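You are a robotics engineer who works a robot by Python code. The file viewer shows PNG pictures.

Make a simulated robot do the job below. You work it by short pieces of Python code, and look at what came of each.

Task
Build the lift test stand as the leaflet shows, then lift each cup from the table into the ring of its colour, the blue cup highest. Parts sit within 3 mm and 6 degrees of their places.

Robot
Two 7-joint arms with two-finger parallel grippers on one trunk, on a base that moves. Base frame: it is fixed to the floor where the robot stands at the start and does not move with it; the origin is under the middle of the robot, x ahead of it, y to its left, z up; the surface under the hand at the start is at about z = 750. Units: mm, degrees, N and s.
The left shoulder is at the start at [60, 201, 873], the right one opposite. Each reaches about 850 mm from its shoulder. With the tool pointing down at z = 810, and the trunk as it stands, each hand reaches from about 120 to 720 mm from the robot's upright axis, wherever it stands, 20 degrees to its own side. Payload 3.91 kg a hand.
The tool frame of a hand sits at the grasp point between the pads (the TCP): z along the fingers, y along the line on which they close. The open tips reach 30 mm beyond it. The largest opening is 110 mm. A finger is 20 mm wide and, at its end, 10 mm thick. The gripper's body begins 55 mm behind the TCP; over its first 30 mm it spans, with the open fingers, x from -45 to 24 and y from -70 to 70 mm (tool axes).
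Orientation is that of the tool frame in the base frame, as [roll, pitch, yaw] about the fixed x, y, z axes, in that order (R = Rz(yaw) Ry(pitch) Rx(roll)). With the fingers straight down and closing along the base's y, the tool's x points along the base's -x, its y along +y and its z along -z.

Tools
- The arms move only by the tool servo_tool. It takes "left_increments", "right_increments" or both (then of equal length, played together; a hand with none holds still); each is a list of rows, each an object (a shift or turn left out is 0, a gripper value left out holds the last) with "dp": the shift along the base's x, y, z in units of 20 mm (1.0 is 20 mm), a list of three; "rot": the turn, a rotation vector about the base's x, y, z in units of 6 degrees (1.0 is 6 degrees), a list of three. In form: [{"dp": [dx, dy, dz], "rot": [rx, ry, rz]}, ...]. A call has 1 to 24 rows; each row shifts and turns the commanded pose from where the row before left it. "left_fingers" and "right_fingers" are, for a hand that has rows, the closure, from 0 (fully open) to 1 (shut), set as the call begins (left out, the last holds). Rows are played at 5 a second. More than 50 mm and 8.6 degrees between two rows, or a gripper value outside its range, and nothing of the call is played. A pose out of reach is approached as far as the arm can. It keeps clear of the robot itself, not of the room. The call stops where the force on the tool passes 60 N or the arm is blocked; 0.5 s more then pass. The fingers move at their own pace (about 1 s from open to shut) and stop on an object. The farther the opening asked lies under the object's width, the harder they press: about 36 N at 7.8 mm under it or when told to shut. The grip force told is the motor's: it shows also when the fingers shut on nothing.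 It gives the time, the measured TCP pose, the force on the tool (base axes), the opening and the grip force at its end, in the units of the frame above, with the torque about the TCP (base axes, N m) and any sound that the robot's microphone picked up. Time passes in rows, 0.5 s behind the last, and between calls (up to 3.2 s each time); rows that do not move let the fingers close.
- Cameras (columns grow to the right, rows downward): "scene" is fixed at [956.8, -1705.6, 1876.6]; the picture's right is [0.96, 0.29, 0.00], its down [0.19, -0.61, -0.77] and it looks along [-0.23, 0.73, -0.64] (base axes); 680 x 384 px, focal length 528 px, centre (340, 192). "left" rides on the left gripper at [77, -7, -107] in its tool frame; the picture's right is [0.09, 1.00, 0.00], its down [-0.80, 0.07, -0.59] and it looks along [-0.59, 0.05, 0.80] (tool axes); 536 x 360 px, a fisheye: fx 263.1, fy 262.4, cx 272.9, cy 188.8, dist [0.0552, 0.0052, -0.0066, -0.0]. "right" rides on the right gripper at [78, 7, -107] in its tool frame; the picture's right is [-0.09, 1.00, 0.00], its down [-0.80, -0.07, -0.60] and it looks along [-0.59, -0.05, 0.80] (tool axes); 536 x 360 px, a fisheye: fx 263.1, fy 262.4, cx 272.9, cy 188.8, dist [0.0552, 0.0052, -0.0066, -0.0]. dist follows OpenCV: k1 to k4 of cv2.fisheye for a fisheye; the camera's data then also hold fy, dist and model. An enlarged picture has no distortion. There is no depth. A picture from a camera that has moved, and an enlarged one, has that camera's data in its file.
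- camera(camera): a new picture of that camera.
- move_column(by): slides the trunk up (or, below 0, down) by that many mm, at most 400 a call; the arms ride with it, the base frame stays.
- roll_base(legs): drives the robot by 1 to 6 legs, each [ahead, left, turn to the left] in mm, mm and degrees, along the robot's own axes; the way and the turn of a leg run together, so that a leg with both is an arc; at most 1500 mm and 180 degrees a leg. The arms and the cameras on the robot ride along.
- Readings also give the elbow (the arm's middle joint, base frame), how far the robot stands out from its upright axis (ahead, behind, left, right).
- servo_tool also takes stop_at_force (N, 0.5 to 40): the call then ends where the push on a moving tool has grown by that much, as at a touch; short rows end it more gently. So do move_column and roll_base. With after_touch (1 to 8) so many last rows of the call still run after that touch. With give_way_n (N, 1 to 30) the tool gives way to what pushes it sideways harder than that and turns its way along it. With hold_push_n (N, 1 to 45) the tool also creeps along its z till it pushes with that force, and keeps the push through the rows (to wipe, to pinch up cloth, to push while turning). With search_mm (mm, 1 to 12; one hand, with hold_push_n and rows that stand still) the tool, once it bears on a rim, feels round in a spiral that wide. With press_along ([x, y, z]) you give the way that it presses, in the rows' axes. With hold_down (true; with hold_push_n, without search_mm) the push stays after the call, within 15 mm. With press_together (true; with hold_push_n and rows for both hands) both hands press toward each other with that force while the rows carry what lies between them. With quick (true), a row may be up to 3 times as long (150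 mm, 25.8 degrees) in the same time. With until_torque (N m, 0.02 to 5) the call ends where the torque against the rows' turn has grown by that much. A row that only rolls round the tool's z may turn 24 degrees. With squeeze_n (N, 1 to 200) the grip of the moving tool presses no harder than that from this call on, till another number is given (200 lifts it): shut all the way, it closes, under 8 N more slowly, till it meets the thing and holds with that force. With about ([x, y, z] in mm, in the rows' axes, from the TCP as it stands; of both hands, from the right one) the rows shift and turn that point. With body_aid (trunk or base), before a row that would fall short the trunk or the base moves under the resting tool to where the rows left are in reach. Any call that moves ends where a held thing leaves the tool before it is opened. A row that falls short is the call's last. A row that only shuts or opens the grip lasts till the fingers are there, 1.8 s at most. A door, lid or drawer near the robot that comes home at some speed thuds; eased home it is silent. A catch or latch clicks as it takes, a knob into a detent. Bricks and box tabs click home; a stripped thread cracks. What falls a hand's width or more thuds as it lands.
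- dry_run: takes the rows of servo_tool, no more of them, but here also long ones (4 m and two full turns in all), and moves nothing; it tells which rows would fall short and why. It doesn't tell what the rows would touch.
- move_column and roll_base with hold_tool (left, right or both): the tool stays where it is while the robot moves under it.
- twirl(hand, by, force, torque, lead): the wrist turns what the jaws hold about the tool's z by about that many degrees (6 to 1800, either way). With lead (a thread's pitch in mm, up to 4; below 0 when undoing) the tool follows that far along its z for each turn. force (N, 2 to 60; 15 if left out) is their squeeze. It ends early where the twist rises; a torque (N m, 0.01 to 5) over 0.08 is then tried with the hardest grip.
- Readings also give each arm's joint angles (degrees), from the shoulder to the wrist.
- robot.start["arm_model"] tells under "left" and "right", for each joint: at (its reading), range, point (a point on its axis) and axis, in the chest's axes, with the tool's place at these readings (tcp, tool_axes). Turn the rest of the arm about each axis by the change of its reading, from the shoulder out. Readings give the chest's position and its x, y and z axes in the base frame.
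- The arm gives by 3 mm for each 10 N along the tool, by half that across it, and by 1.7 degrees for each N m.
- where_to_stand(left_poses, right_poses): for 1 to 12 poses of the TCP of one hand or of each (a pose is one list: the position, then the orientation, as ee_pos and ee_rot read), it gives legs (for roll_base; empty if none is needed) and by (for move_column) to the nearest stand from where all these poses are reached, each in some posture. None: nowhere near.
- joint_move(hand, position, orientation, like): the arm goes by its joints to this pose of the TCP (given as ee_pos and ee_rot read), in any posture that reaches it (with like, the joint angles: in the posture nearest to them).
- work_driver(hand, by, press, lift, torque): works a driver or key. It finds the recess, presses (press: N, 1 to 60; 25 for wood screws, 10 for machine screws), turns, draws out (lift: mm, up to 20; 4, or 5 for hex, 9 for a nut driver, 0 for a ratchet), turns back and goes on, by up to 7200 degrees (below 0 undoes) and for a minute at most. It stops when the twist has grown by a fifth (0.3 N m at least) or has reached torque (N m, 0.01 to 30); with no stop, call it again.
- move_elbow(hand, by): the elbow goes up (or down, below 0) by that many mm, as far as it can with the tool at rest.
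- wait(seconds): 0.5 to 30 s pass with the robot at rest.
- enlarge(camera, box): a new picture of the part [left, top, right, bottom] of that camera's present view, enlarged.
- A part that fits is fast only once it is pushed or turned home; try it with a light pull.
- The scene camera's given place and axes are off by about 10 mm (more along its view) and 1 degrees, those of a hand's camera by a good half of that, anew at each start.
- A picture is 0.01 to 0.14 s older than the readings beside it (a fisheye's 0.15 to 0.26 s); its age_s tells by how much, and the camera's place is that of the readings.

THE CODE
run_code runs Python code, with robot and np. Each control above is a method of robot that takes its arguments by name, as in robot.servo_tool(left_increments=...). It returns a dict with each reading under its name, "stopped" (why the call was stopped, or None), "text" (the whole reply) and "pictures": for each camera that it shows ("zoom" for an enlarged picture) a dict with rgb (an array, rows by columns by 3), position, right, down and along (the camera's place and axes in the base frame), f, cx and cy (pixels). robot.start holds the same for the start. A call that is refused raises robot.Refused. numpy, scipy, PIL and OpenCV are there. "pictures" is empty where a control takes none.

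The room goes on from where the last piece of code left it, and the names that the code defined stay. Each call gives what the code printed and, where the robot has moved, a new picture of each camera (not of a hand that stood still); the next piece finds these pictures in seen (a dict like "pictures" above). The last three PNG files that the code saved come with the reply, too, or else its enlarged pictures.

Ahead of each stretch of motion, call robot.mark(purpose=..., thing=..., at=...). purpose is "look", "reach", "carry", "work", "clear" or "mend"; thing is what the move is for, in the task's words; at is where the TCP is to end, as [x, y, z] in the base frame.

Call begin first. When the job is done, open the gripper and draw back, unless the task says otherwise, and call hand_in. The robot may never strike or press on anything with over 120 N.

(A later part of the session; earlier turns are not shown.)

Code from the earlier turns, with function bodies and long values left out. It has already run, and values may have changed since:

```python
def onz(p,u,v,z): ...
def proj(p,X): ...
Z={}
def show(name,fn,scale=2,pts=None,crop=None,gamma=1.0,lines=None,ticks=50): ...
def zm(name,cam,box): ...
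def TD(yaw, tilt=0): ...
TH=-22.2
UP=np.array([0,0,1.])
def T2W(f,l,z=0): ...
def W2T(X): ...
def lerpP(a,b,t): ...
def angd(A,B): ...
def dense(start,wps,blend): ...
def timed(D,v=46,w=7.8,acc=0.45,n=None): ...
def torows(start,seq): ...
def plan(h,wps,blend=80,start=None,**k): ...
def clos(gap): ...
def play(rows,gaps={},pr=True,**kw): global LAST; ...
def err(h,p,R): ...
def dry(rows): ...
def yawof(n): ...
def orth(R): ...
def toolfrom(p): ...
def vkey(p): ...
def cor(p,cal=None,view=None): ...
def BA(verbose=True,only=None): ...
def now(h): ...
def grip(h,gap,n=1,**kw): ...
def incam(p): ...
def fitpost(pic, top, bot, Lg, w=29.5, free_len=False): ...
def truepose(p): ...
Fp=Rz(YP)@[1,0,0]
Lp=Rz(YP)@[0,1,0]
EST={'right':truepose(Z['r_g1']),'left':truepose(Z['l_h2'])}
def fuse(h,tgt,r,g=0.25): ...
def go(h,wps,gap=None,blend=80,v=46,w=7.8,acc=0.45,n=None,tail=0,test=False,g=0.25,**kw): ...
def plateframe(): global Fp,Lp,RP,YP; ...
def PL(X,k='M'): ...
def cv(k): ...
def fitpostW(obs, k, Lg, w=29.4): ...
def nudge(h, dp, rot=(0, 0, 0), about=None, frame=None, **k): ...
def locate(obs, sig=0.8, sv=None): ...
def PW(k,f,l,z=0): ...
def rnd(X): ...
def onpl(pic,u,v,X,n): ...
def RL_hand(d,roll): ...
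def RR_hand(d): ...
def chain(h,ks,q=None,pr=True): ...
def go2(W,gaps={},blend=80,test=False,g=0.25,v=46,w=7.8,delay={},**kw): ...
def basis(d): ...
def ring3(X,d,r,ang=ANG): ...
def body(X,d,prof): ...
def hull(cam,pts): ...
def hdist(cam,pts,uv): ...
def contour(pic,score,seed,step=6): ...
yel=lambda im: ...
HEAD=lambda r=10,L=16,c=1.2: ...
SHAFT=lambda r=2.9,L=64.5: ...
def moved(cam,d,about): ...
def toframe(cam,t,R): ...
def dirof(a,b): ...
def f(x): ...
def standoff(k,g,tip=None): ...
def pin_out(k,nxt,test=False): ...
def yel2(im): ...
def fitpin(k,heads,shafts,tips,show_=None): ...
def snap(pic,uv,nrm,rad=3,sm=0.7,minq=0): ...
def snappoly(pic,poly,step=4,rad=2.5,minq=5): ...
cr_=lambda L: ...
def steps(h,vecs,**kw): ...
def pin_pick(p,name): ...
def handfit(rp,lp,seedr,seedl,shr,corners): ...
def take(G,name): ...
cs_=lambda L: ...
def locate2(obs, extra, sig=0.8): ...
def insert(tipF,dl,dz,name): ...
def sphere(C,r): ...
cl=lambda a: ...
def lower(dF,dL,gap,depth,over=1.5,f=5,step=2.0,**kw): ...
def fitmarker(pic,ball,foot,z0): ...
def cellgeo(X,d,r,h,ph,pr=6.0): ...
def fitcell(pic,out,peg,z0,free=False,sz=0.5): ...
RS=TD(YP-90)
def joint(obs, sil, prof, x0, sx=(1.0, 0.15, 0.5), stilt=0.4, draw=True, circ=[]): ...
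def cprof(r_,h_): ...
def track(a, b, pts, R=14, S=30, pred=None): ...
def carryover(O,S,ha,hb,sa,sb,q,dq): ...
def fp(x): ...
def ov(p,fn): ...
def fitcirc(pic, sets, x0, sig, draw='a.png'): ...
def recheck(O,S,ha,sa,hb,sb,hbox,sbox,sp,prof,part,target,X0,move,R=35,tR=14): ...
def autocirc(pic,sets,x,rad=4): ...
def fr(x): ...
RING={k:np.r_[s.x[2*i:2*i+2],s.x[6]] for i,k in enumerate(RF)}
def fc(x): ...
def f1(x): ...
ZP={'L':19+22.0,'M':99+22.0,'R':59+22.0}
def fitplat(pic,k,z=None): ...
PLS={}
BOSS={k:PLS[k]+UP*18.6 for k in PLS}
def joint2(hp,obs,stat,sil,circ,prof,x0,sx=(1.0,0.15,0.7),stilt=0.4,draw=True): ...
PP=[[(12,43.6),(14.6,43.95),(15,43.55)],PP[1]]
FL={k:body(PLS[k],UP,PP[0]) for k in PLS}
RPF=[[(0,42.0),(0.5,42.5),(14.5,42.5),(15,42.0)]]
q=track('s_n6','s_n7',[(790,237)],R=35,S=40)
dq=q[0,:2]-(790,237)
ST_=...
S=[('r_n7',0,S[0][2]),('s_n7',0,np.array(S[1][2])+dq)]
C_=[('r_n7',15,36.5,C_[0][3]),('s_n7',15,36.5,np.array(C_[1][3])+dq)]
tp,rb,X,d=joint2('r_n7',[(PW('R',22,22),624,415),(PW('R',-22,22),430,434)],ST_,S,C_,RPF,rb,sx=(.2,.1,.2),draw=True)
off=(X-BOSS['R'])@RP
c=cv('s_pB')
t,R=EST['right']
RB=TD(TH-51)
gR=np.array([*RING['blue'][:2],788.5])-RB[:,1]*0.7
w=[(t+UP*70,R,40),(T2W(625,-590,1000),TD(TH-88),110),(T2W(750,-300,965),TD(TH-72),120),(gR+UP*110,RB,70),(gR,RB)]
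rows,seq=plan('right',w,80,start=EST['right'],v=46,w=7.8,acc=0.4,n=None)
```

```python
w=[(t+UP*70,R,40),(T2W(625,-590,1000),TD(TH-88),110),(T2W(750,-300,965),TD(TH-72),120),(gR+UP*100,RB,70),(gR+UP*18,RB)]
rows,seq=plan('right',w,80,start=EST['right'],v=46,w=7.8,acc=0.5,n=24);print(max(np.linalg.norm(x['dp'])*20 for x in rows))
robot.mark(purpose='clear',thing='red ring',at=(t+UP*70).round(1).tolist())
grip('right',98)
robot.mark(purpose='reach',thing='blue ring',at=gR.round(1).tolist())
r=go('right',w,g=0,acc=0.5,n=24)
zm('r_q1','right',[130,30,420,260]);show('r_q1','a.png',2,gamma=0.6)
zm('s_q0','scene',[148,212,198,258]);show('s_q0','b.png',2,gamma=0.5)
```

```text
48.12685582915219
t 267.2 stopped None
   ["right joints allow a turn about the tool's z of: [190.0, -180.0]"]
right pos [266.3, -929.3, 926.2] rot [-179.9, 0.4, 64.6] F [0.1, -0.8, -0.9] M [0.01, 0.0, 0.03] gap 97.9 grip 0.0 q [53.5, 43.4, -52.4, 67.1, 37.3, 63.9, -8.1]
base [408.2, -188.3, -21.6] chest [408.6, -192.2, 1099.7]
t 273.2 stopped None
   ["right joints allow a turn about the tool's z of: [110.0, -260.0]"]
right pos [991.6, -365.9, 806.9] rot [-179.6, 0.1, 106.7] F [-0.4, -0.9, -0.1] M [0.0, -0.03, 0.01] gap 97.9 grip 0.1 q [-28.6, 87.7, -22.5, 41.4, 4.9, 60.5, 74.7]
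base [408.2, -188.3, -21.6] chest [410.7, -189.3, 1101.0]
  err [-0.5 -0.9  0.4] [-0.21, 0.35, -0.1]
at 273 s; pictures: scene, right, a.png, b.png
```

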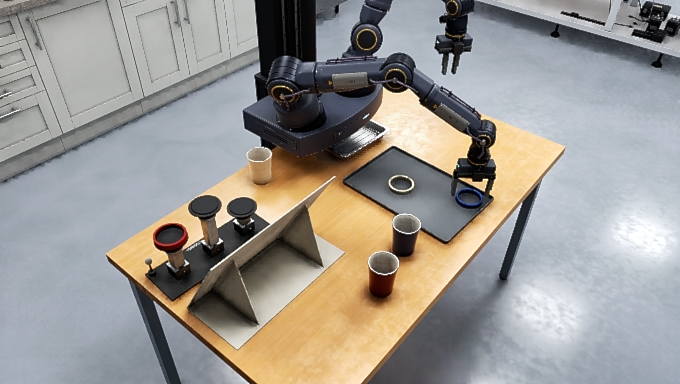

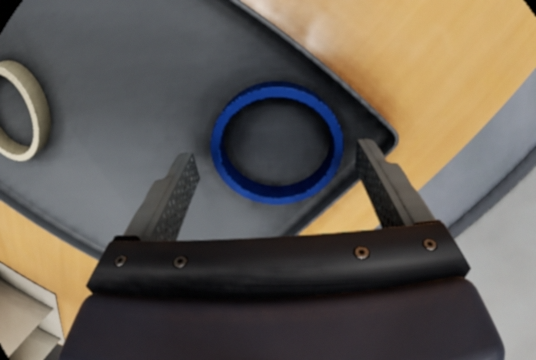

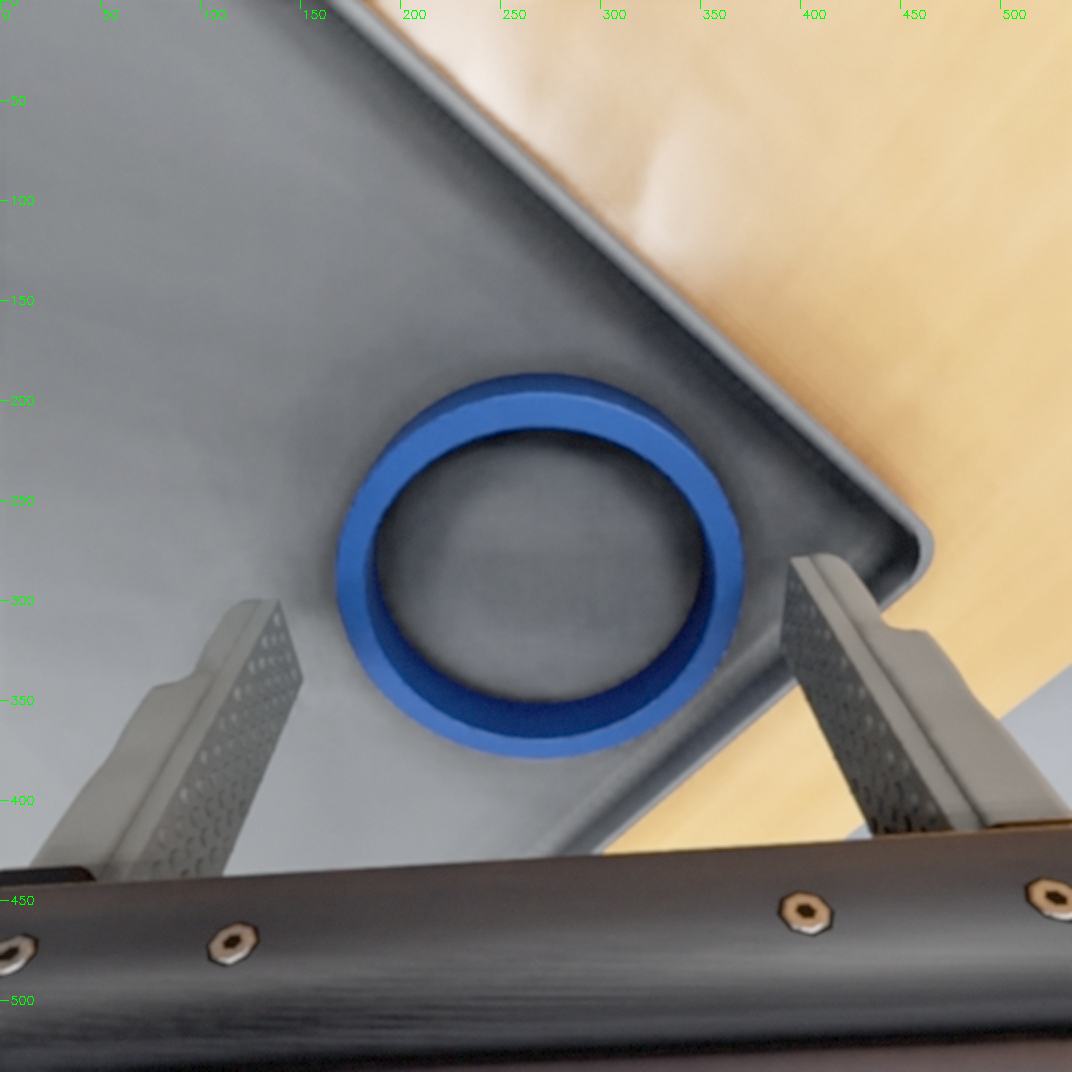

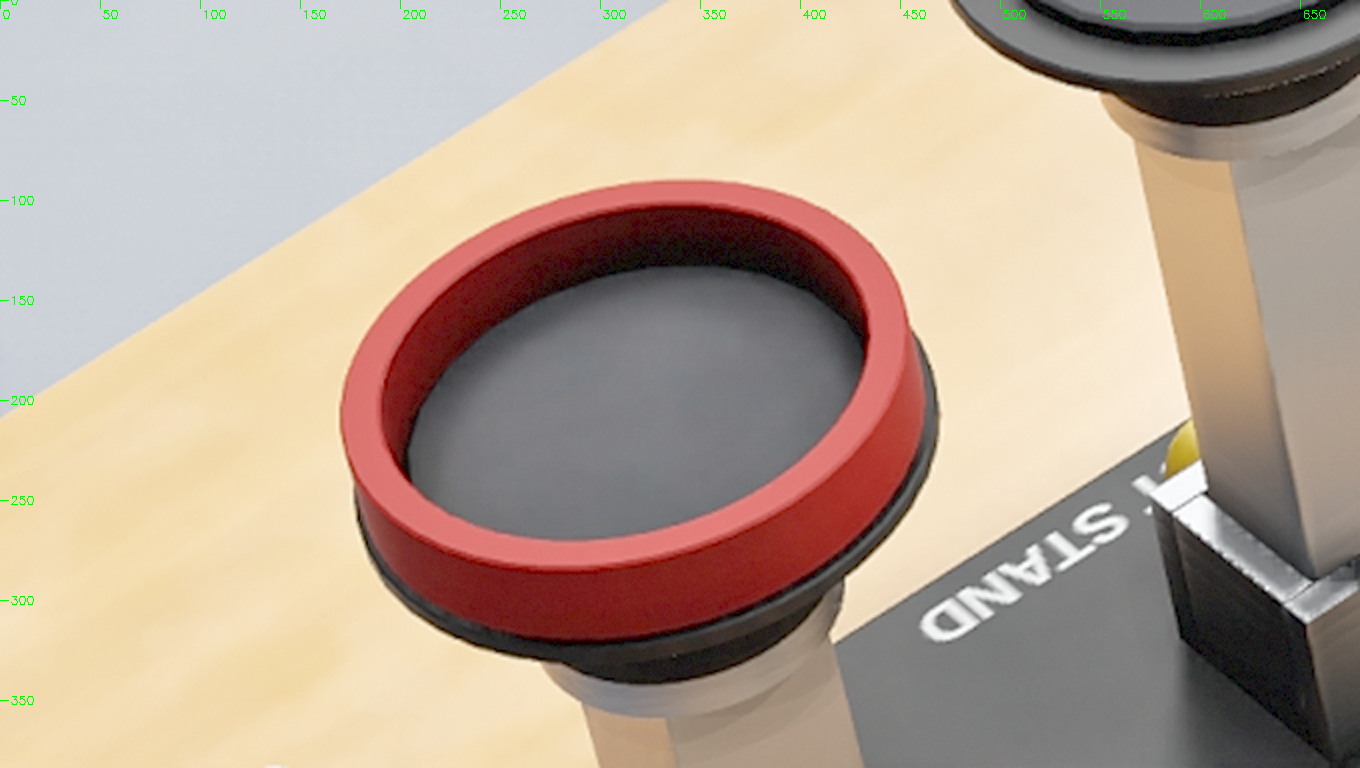

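```python
x=fitcirc('r_q1',[(15,42.4,[(540,391),(540,759),(335,575),(744,570)]),(15,36.3,[(540,428),(540,738),(366,580),(715,575)]),(0.3,42.4,[(540,372)])],[0,0,53],[5,5,1.0,.3,.1,.1,.1],draw=None)
ci=incam(Z['r_q1']);zr=x[2]-10
rim=[onz(ci,u/2,v/2,zr).round(1)[:2] for u,v in((919,550),(850,478),(700,338),(905,585),(785,685),(640,808))];print(rim)
if abs(x[1])<3 and abs(x[0])<3:
    t,R=EST['right'];mv=-UP*18
    r=steps('right',[-UP*4,-UP*5,-UP*5,-UP*4],stop_at_force=5)
    if not r['stopped']:
        EST['right']=(t+mv,R)
        grip('right',0)
    zm('r_q2','right',[180,70,370,240]);show('r_q2','a.png',2,gamma=0.55)
```

```text
in tool [-0.19, 1.31, 52.88, 0.02, 42.43, 36.28, 42.39] [0.7, 0.4, 0.3, -0.5, -0.6, -0.4, -0.3, 0.6, -0.2, -0.0, 0.3, -0.1, 0.1, 0.3, -0.2, -0.1]
[array([ 2.7, 80.4]), array([19.4, 63.8]), array([47.4, 33.6]), array([-5.3, 79.1]), array([-29.3,  56.4]), array([-65.8,  22.6])]
t 274.4 stopped None
   ["right joints allow a turn about the tool's z of: [110.0, -260.0]"]
right pos [992.2, -364.4, 788.2] rot [-179.6, 0.1, 106.7] F [-0.8, 1.1, -0.1] M [-0.05, 0.04, 0.02] gap 97.9 grip 0.0 q [-27.8, 90.3, -22.4, 39.4, 4.9, 59.9, 74.8]
base [408.3, -188.3, -21.6] chest [410.7, -189.3, 1101.0]
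  moved [ -0.2   0.6 -18.3] of [  0.   0. -18.]
t 275.6 stopped None
   ["right joints allow a turn about the tool's z of: [110.0, -260.0]"]
right pos [992.2, -364.6, 788.3] rot [-180.0, 0.1, 106.8] F [0.3, 0.8, -0.3] M [0.0, 0.0, -0.01] gap 83.4 grip 36.4 q [-27.8, 90.0, -22.3, 40.0, 5.0, 59.3, 74.7]
base [408.3, -188.3, -21.6] chest [410.7, -189.3, 1101.0]
at 276 s; pictures: scene, right, a.png
```

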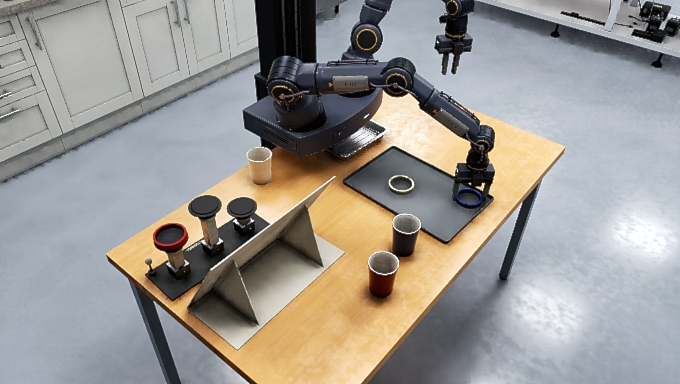

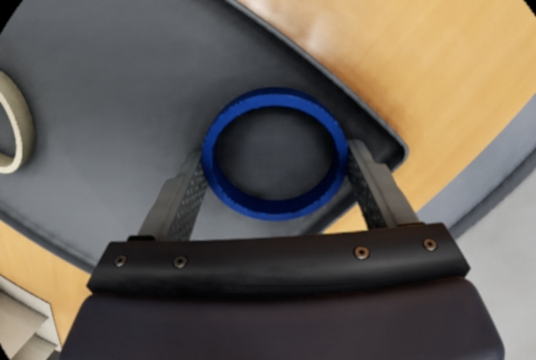

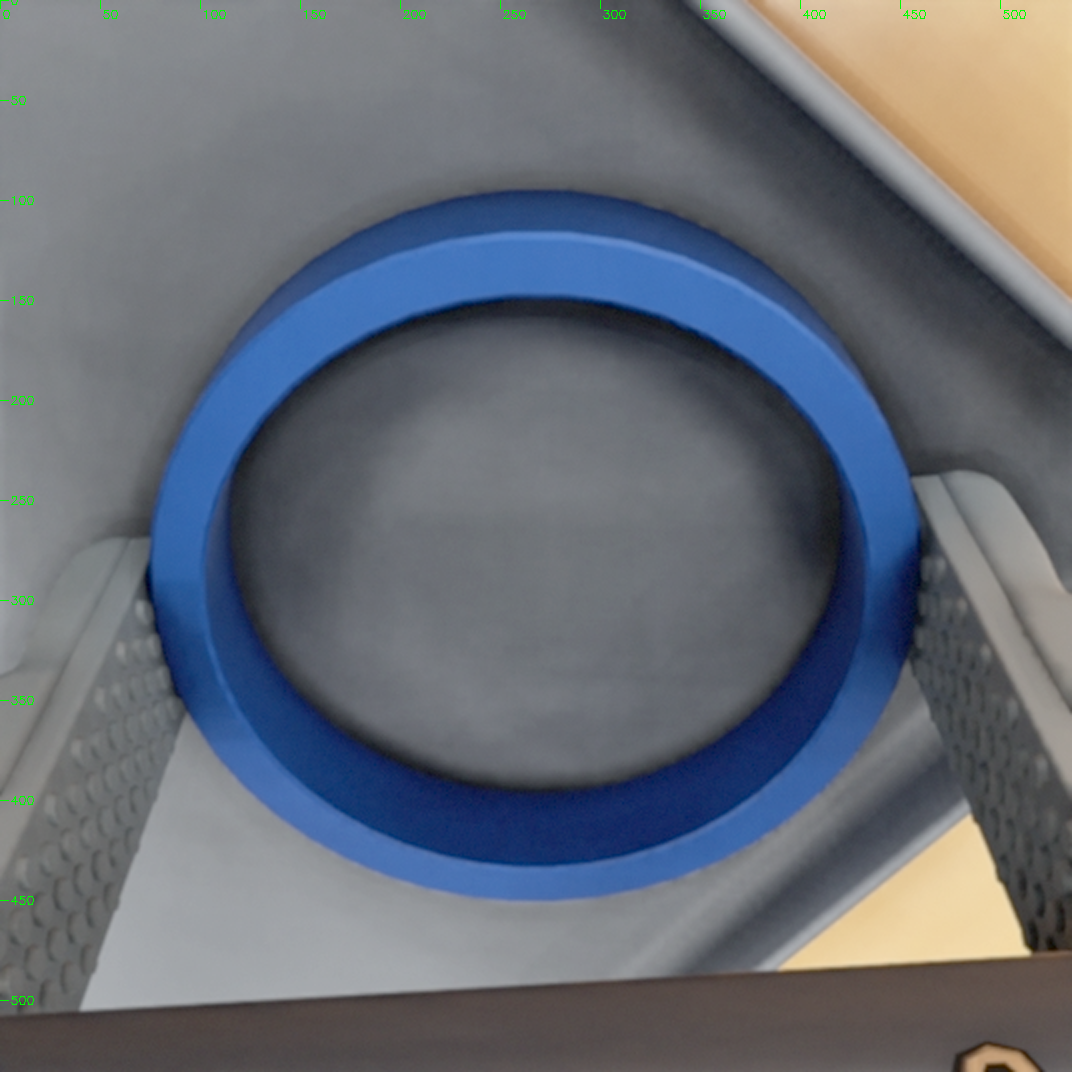

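```python
x=fitcirc('r_q2',[(15,42.4,[(540,231),(540,902),(149,565),(921,560)]),(15,36.3,[(540,297),(540,866),(206,575),(868,570)]),(0.3,42.4,[(540,189)])],[0,0,34.5],[5,.5,1.0,.3,.1,.1,.1],draw=None)
rb=x[:3]+np.array([-0.1,0,0.1])
t,R=EST['right']
hv=BOSS['M']+UP*7-RS@rb
w=[(t+UP*115,R,75),(T2W(760,-305,965),TD(TH-78),120),(np.array([hv[0],hv[1],1030]),RS,48),(hv,RS)]
rows,seq=plan('right',w,80,start=EST['right'],v=47,w=7.8,acc=0.45,n=None)
print(len(rows),[W2T(s_[0]).round().tolist() for s_ in seq])
robot.mark(purpose='carry',thing='blue ring onto the middle platter',at=(hv-UP*10.4).round(1).tolist())
r=go('right',w,g=0,v=47,tail=1 if len(rows)<24 else 0)
CMD=(hv.copy(),RS)
zm('r_q3','right',[160,0,390,230]);show('r_q3','a.png',2,gamma=0.55)
zm('s_q3','scene',[175,176,235,230]);show('s_q3','b.png',2,gamma=0.6)
```

```text
in tool [1.05, 0.11, 34.16, 0.08, 42.38, 36.34, 42.39] [0.4, 0.5, 0.3, -1.3, -0.2, -0.4, -0.3, 1.4, -0.1, 0.2, 0.2, -0.3, 0.3, -0.2, 0.4, -0.1]
23 [[1056.0, 37.0, 799.0], [1056.0, 37.0, 829.0], [1050.0, 30.0, 873.0], [1029.0, 5.0, 905.0], [1000.0, -29.0, 915.0], [970.0, -63.0, 921.0], [940.0, -98.0, 928.0], [910.0, -132.0, 934.0], [880.0, -167.0, 940.0], [850.0, -201.0, 946.0], [821.0, -236.0, 953.0], [793.0, -272.0, 959.0], [767.0, -310.0, 966.0], [743.0, -349.0, 973.0], [722.0, -389.0, 981.0], [703.0, -430.0, 989.0], [684.0, -471.0, 997.0], [665.0, -513.0, 1005.0], [646.0, -554.0, 1013.0], [628.0, -595.0, 1021.0], [610.0, -635.0, 1015.0], [605.0, -645.0, 988.0], [605.0, -645.0, 977.0]]
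t 281.2 stopped None
   ["right joints allow a turn about the tool's z of: [200.0, -190.0]"]
right pos [317.4, -826.8, 979.2] rot [-179.7, 0.2, 65.1] F [-0.6, -0.8, -0.7] M [-0.02, -0.02, 0.01] gap 83.4 grip 35.8 q [30.2, 23.8, -61.3, 95.0, 23.8, 53.9, -3.0]
base [408.2, -188.3, -21.6] chest [407.9, -190.7, 1100.0]
  err [ 0.9 -1.2  1.8] [-0.05, 0.36, 0.32]
at 281 s; pictures: scene, right, a.png, b.png
```

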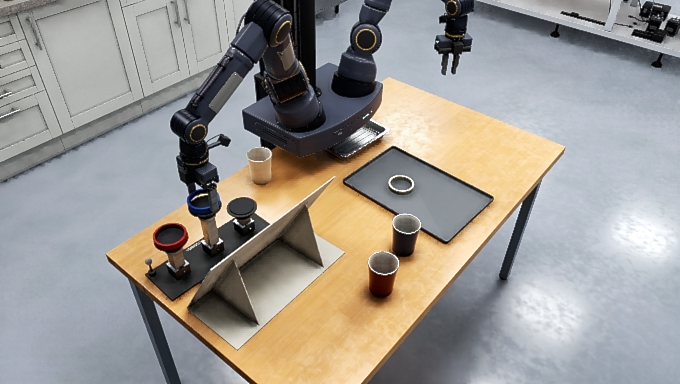

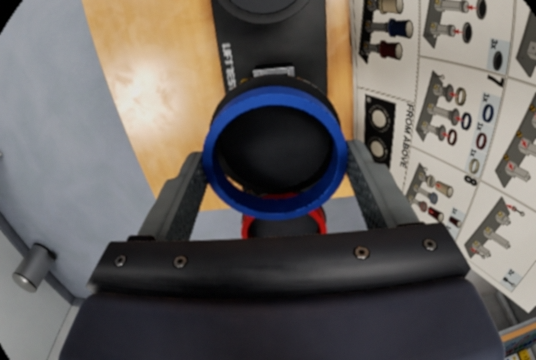

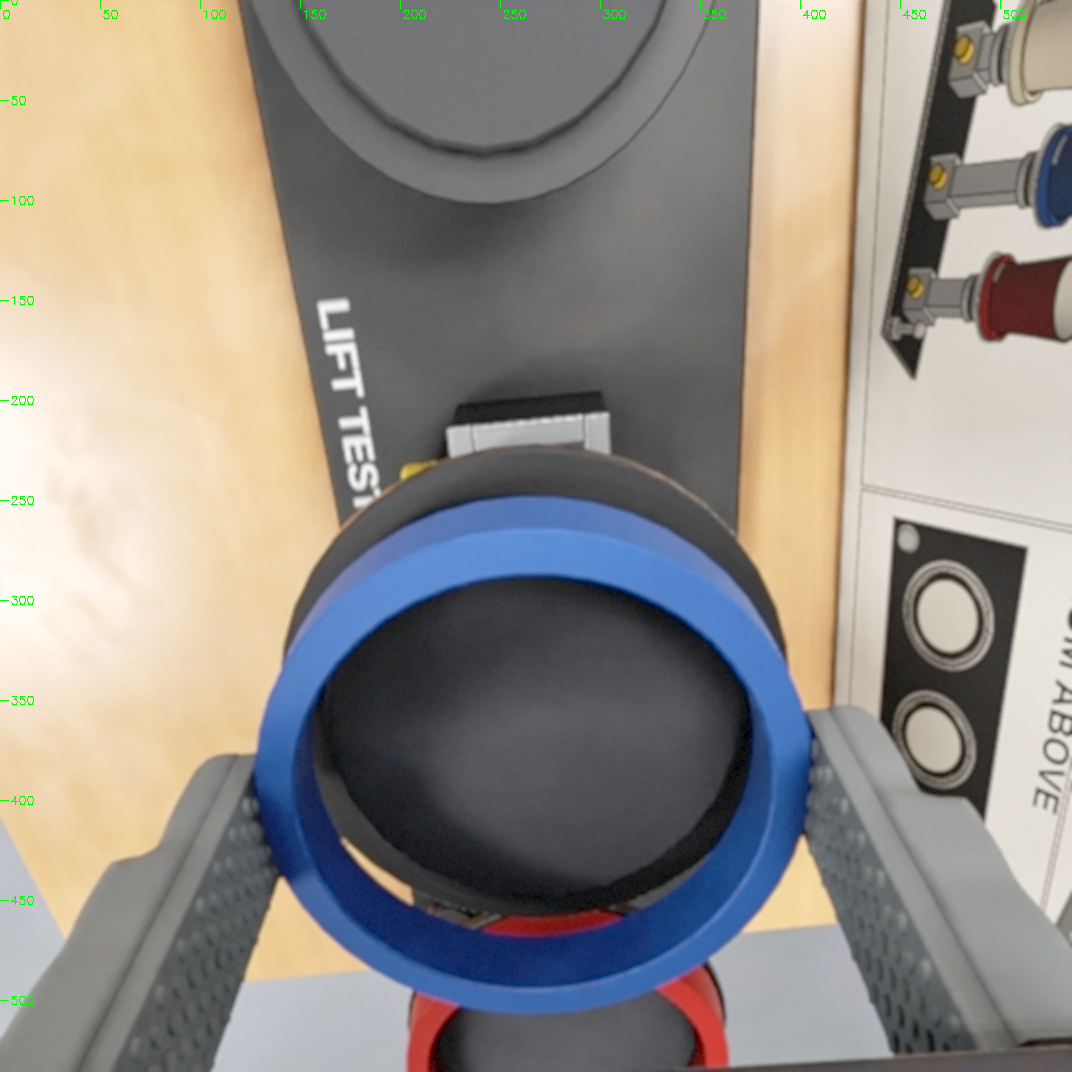

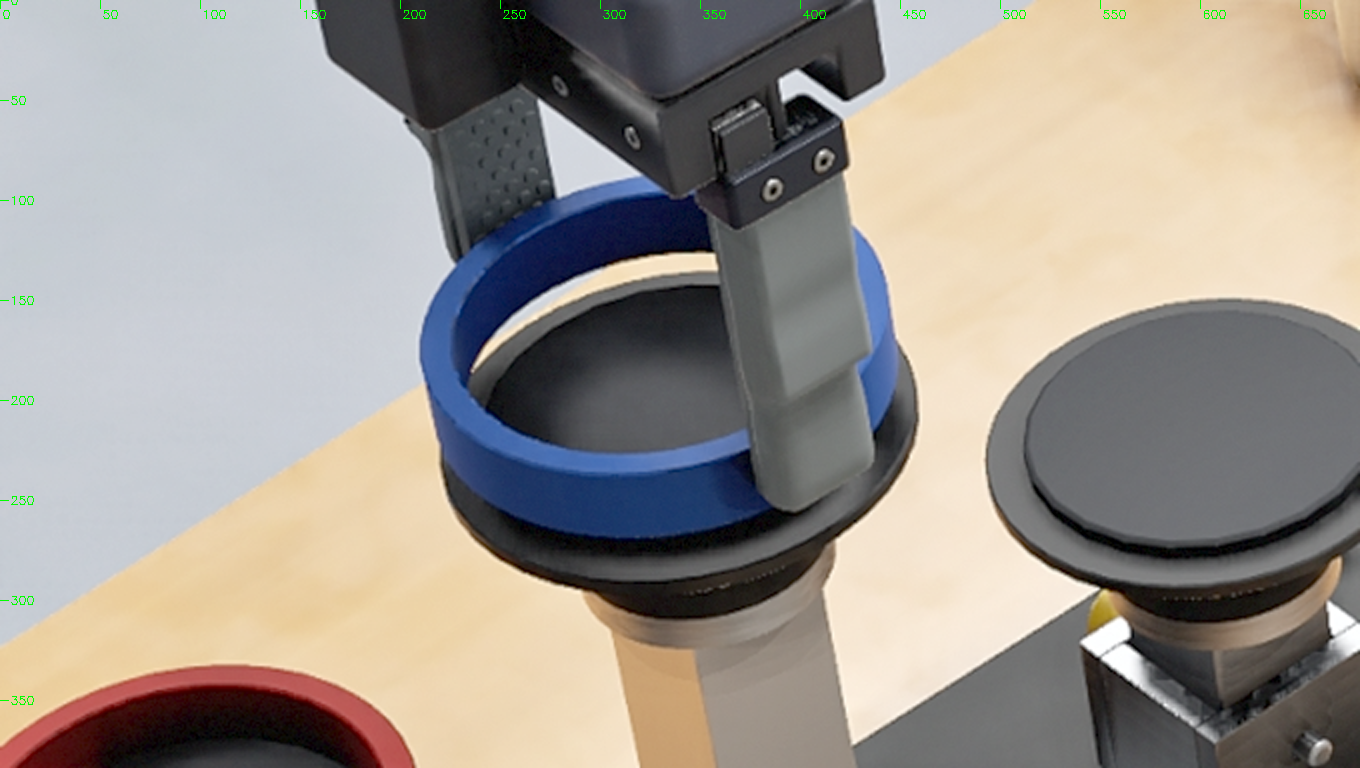

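```python
ST_=[(FL['M'],[(535,444),(400,478),(340,526),(680,485),(738,541),(545,916),(380,872)],0.8),(ring3(PLS['L']+UP*14.6,UP,43.9),[(490,204),(330,143),(660,125)],2.5)]
S=[('r_q3',0,[(535,495),(535,1013),(256,775),(811,765),(335,940),(740,935)]),('s_q3',0,[(419,352),(436,432),(640,539),(520,516),(899,352),(600,183),(872,247)])]
C_=[('r_q3',15,36.4,[(535,576),(535,988),(293,780),(773,770)]),('r_q3',0,36.4,[(535,937)]),('s_q3',15,36.4,[(453,350),(620,453)])]
tp,rb,X,d=joint2('r_q3',[(PW('M',22,22),609,411),(PW('M',-22,22),446,427)],ST_,S,C_,RPF,rb,sx=(.6,.1,.5));off=(X-BOSS['M'])@RP;print(off.round(2),np.degrees(d@RP).round(2))
print('commanded',((CMD[0]+tp[1]@rb-BOSS['M'])@RP).round(2))
```

```text
view [-0.55, -0.99, 1.07, 0.01, 0.2, 0.03] in tool [1.57, 0.18, 34.44, -0.24, 0.08] 
res [-0.9, 0.4, 0.2, -0.2, 1.6, 0.9, -0.4, 4.4, 2.9, -0.7, -0.4, -0.0, 1.2, 2.7, -0.5, 0.6, -1.9, -3.1, -0.4, 0.4, -1.5, -2.1, 3.1, -0.1, 2.1, 0.3, 0.9, -1.8, -0.4, 0.3, -1.1, 1.5, -1.6, -0.0, -0.7, -1.2, 1.3, 0.1, 1.7, 0.2, 1.0, 0.7, 0.4, -0.6, 0.3]
[ 0.8 -1.7  8.8] [ 0.5 -0.1 57.3]
commanded [-0.2  0.5  6.8]
at 281 s; pictures: a.png, b.png
```

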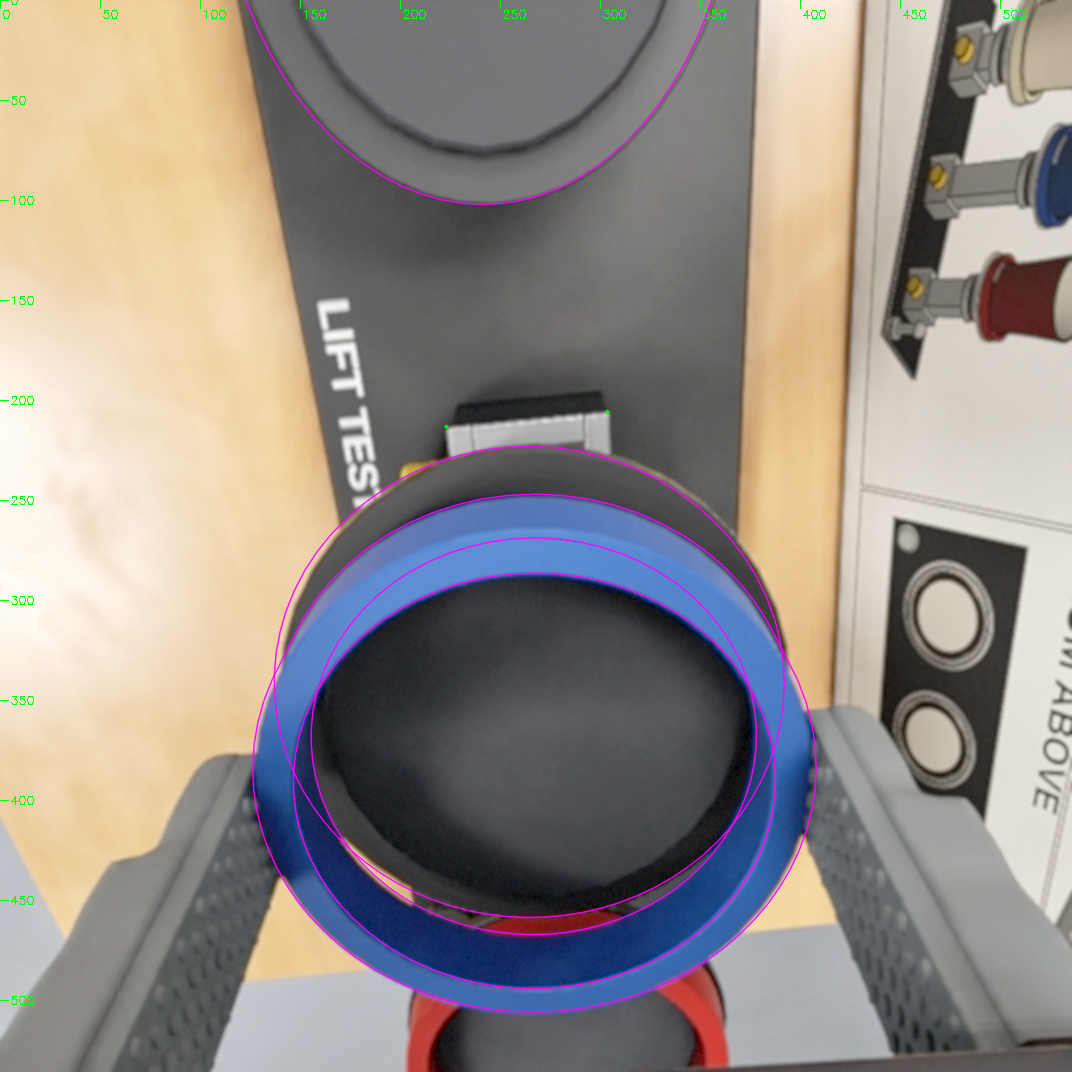

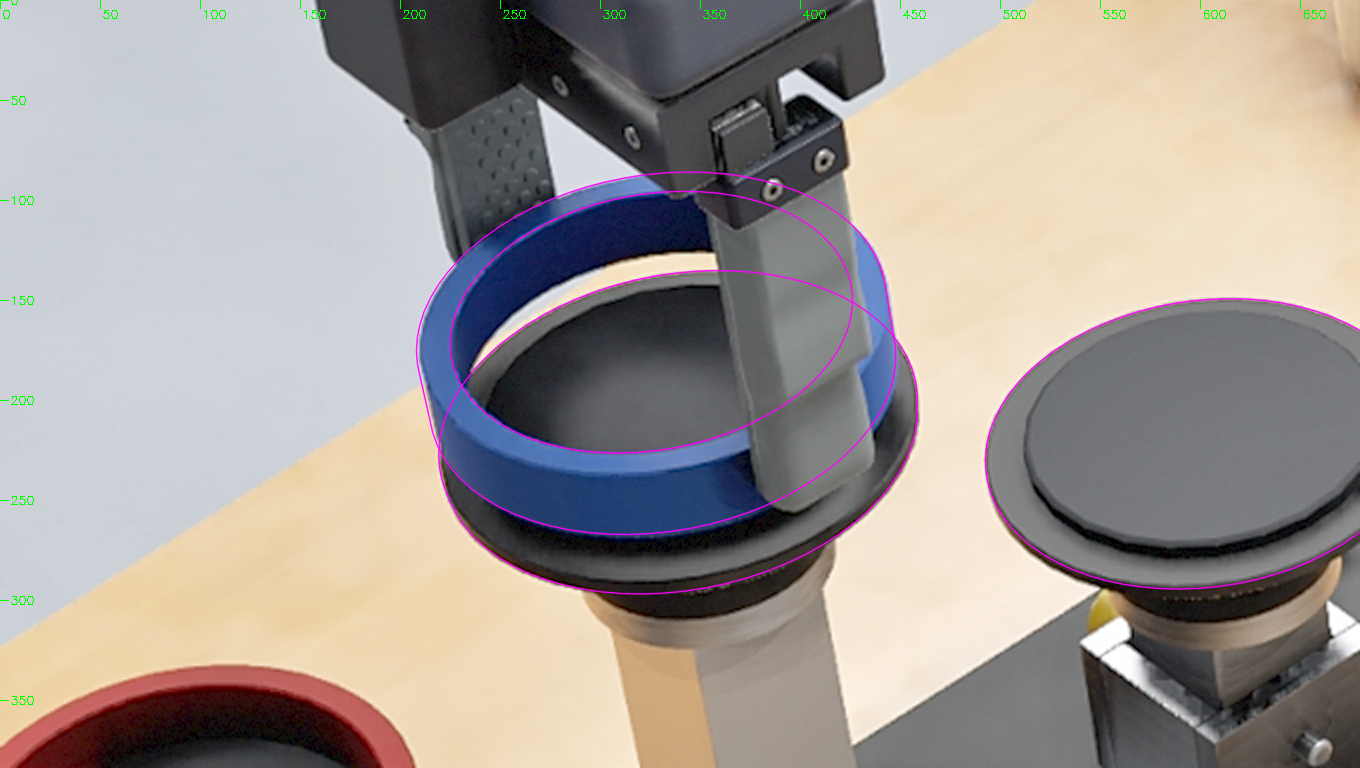

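```python
for p,k in (('s_n2','R'),('s_n3','M'),('s_n4','L')):
    PLS[k],o=fitplat(p,k,ZP[k]+0.7)
FL={k:body(PLS[k],UP,PP[0]) for k in PLS};BOSS={k:PLS[k]+UP*18.6 for k in PLS}
ST_=[(FL['M'],ST_[0][1],0.8),(ring3(PLS['L']+UP*14.6,UP,43.9),ST_[1][1],2.5)]
OB=[(PW('M',22,22),609,411),(PW('M',-22,22),446,427)]
tp,rb,X,d=joint2('r_q3',OB,ST_,S,C_,RPF,rb,sx=(.6,.1,.5),draw=False);off=(X-BOSS['M'])@RP;print(off.round(2),np.degrees(d@RP).round(2))
print('commanded',((CMD[0]+tp[1]@rb-BOSS['M'])@RP).round(2))
```

```text
R [0.5 0.3] 60 res mean 0.29 sd 0.3
M [ 0.7 -0.6] 60 res mean 0.18 sd 0.32
L [ 0.8 -0. ] 60 res mean 0.24 sd 0.31
view [-0.12, -1.76, 1.7, 0.16, 0.25, 0.04] in tool [1.64, 0.23, 34.39, -0.18, 0.02] 
res [-1.9, -0.2, -0.6, -0.9, 1.6, 1.5, 0.4, 4.0, 2.3, -1.1, -0.1, -0.3, 1.3, 2.3, -0.8, 0.6, -1.8, -3.4, -0.3, 0.2, -1.6, -2.1, 2.9, -0.3, 2.0, 0.1, 0.8, -2.2, -0.3, 0.4, -1.4, 1.5, -1.7, -0.2, -0.1, -2.2, 2.1, 1.3, 2.1, 0.3, 0.1, 0.5, -0.1, -0.5, 0.1]
[ 0.6 -1.6  8.7] [ 0.6 -0.1 57.3]
commanded [-1.1  1.1  6.2]
at 281 s; pictures: none, as the robot has not moved
```

```python
EST['right']=tp
mv=Fp*0.5-Lp*0.2-UP*5.2
r=steps('right',[mv/3]*3,stop_at_force=5);CMD=(CMD[0]+mv,RS)
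zm('r_q4','right',[190,50,360,230]);show('r_q4','a.png',2,gamma=0.5)
zm('s_q4','scene',[175,176,235,230]);show('s_q4','b.png',2,gamma=0.6)
print(track('s_q3','s_q4',[(795,172)],R=35,S=40))
```

```text
t 282.0 stopped None
   ["right joints allow a turn about the tool's z of: [200.0, -190.0]"]
right pos [315.3, -826.4, 973.6] rot [-179.7, 0.2, 65.0] F [-0.6, -0.4, -0.5] M [0.0, -0.01, 0.0] gap 83.4 grip 36.3 q [31.1, 24.5, -60.7, 95.1, 24.5, 53.3, -3.5]
base [408.3, -188.3, -21.6] chest [407.9, -190.8, 1100.0]
  moved [-2.4  1.5 -6.3] of [ 0.5 -0.2 -5.2]
[[794.6 195.1   1. ]]
at 282 s; pictures: scene, right, a.png, b.png
```

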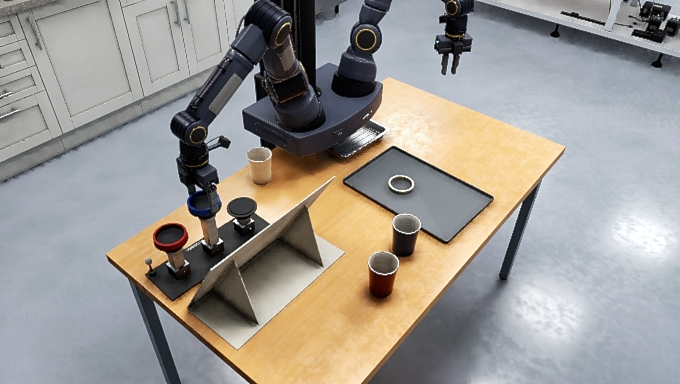

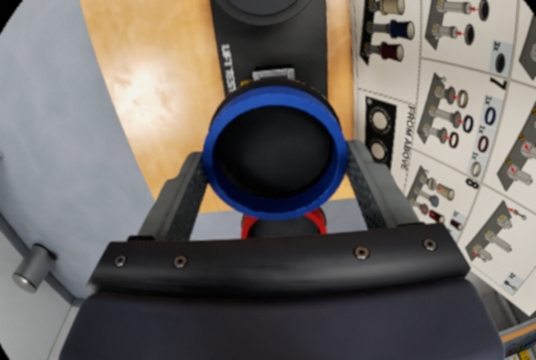

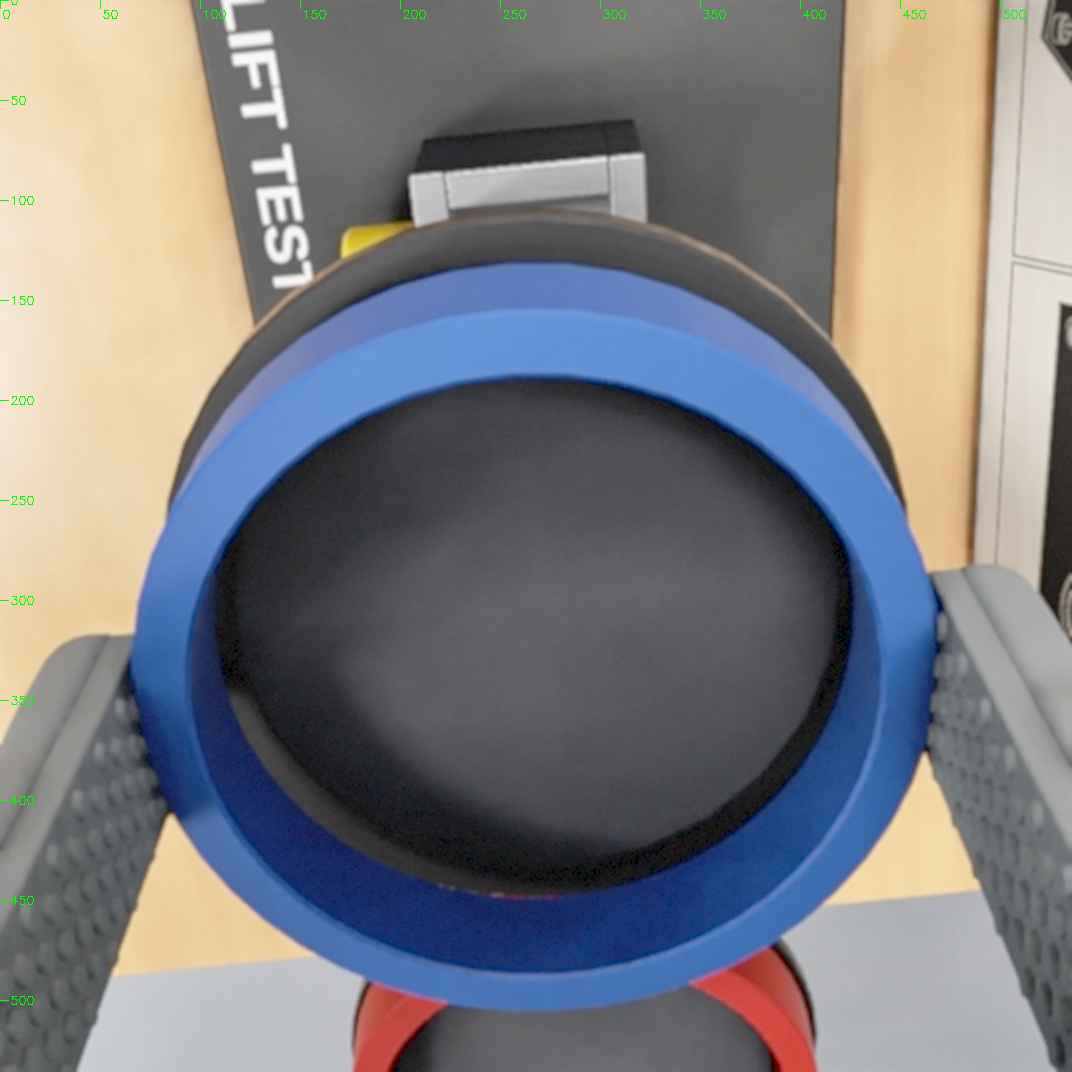

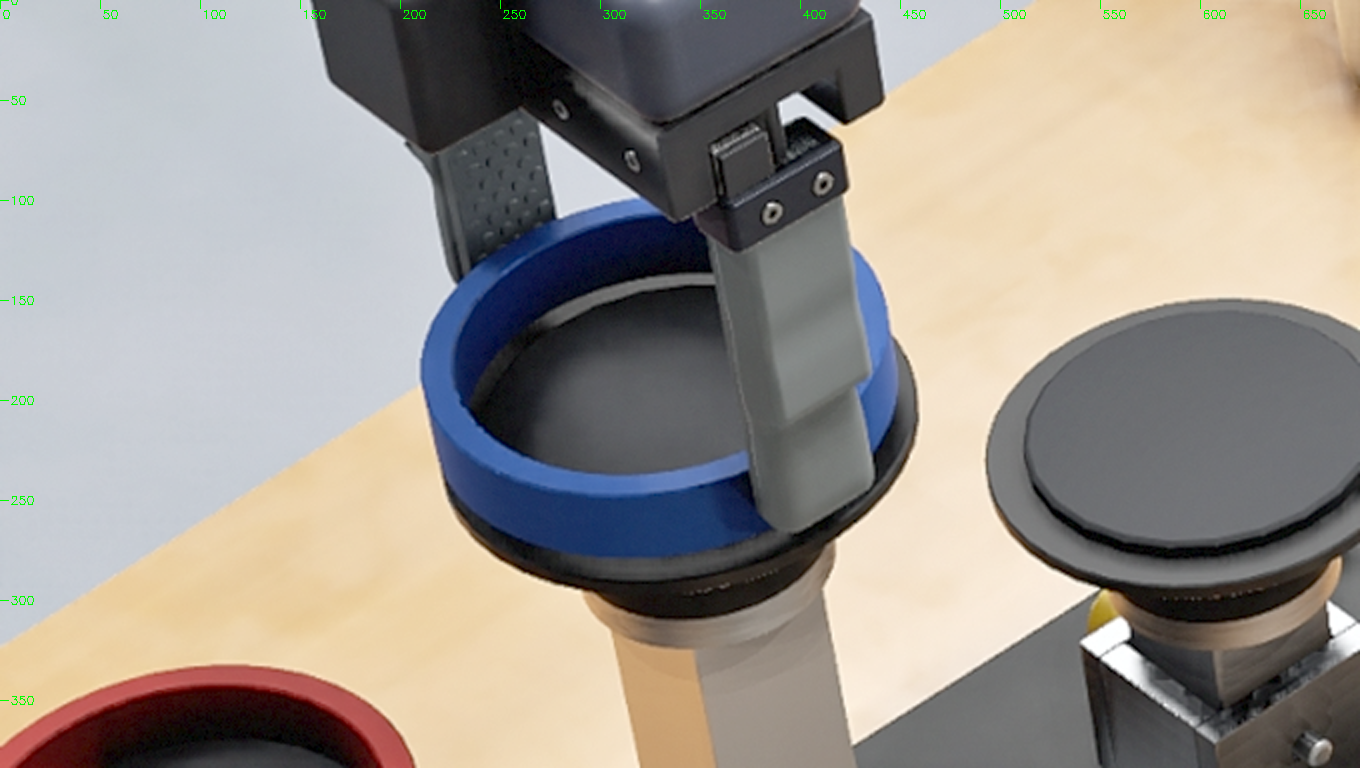

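```python
def sn(pic,pts,cen,rad=2.0):
    p=np.array(pts,float)/2;n=p-np.array(cen)/2;n/=np.linalg.norm(n,axis=1)[:,None];o,Q=snap(pic,p,n,rad);return np.where((Q>1)[:,None],o,p)*2
ch=(535,620);cs_=(660,370)
ST_=[(FL['M'],sn('r_q4',[(535,207),(400,232),(280,301),(205,400),(700,240),(800,305),(875,410)],ch).tolist()+[(520,894)],0.9)]
S=[('r_q4',0,sn('r_q4',[(535,262),(400,285),(680,285),(535,1011),(152,560),(925,555),(250,915),(830,900)],ch)),('s_q4',0,sn('s_q4',[(420,373),(437,453),(640,558),(520,536),(899,372),(600,204),(872,268)],cs_))]
C_=[('r_q4',15,36.4,sn('r_q4',[(535,378),(535,973),(188,660),(882,660),(300,472),(770,455)],ch)),('s_q4',15,36.4,sn('s_q4',[(454,371),(620,474)],cs_))]
OB=[(PW('M',22,22),644,152),(PW('M',-22,22),410,175)]
tp,rb,X,d=joint2('r_q4',OB,ST_,S,C_,RPF,rb,sx=(.6,.1,.5));off=(X-BOSS['M'])@RP;print(off.round(2),np.degrees(d@RP).round(2))
print('commanded',((CMD[0]+tp[1]@rb-BOSS['M'])@RP).round(2))
```

```text
view [1.55, -0.88, 1.22, 0.4, 0.07, 0.0] in tool [1.09, 0.11, 34.9, -0.2, 0.26] 
res [-0.2, -0.3, -1.3, -0.9, 2.2, -0.2, 0.5, -2.5, 0.2, 0.2, -3.2, -3.3, -0.1, 0.8, 0.2, 1.3, -1.2, -0.1, 3.6, -0.9, -0.7, -1.0, 0.6, 0.6, 0.8, -0.6, -0.1, 0.8, -1.0, 3.1, -1.4, -6.4, -0.5, 0.2, -0.3, 1.9, -1.1, 1.5, 3.3, 0.6, 0.0, -0.9, -1.2, 1.0, -0.5, 0.9]
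[-0.2 -1.7  2.9] [ 0.6 -0.5 57.3]
commanded [-0.6  0.6  0.5]
at 282 s; pictures: a.png, b.png
```

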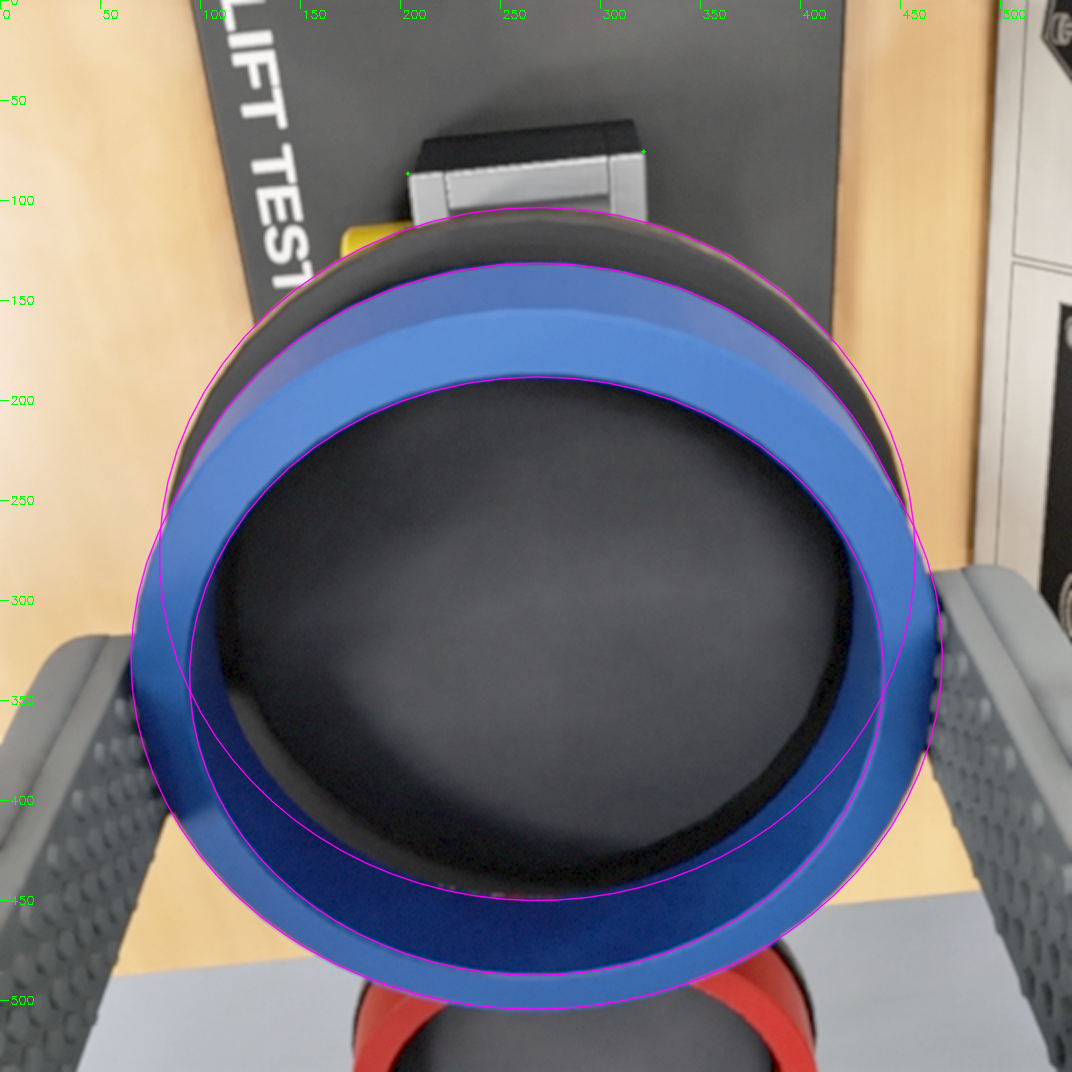

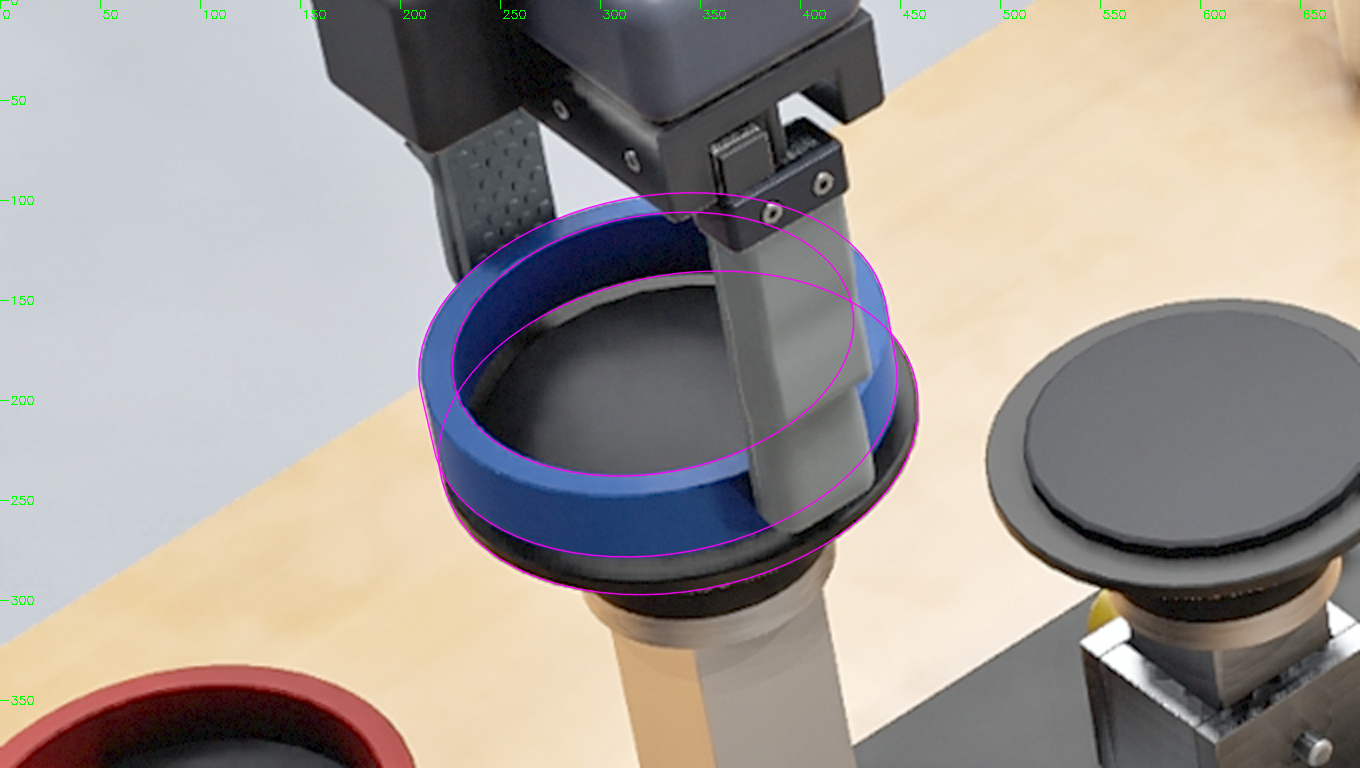

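```python
EST['right']=tp
r=steps('right',[Fp*0.3+Lp*1.2-UP*0.6,-UP*1.2]+[-UP*1.6]*4,stop_at_force=5)
zm('r_q5','right',[190,50,360,230]);show('r_q5','a.png',2,gamma=0.5)
zm('s_q5','scene',[175,176,235,230]);show('s_q5','b.png',2,gamma=0.6)
q=track('s_q4','s_q5',[(795,195)],R=35,S=40);print(q)
```

```text
t 283.7 stopped stopped in row 6 (right hand): the force on the tool changed by as much as was asked; the commanded pose now lies on the row's line, as far along as the tool got
   ["right joints allow a turn about the tool's z of: [200.0, -190.0]", "stopped in row 6 (right hand): the force on the tool changed by as much as was asked; the commanded pose now lies on the row's line, as far along as the tool got"]
right pos [317.9, -825.6, 968.7] rot [-179.7, 0.2, 65.0] F [-0.6, -0.6, 0.4] M [0.02, -0.03, -0.01] gap 83.4 grip 36.0 q [31.3, 24.7, -60.2, 95.7, 24.8, 52.5, -3.7]
base [408.3, -188.3, -21.6] chest [407.9, -190.7, 1099.9]
  moved [ 0.4  3.  -5.9] of [ 0.3  1.2 -8.2]
[[810.2 210.9   1. ]]
at 284 s; pictures: scene, right, a.png, b.png
```

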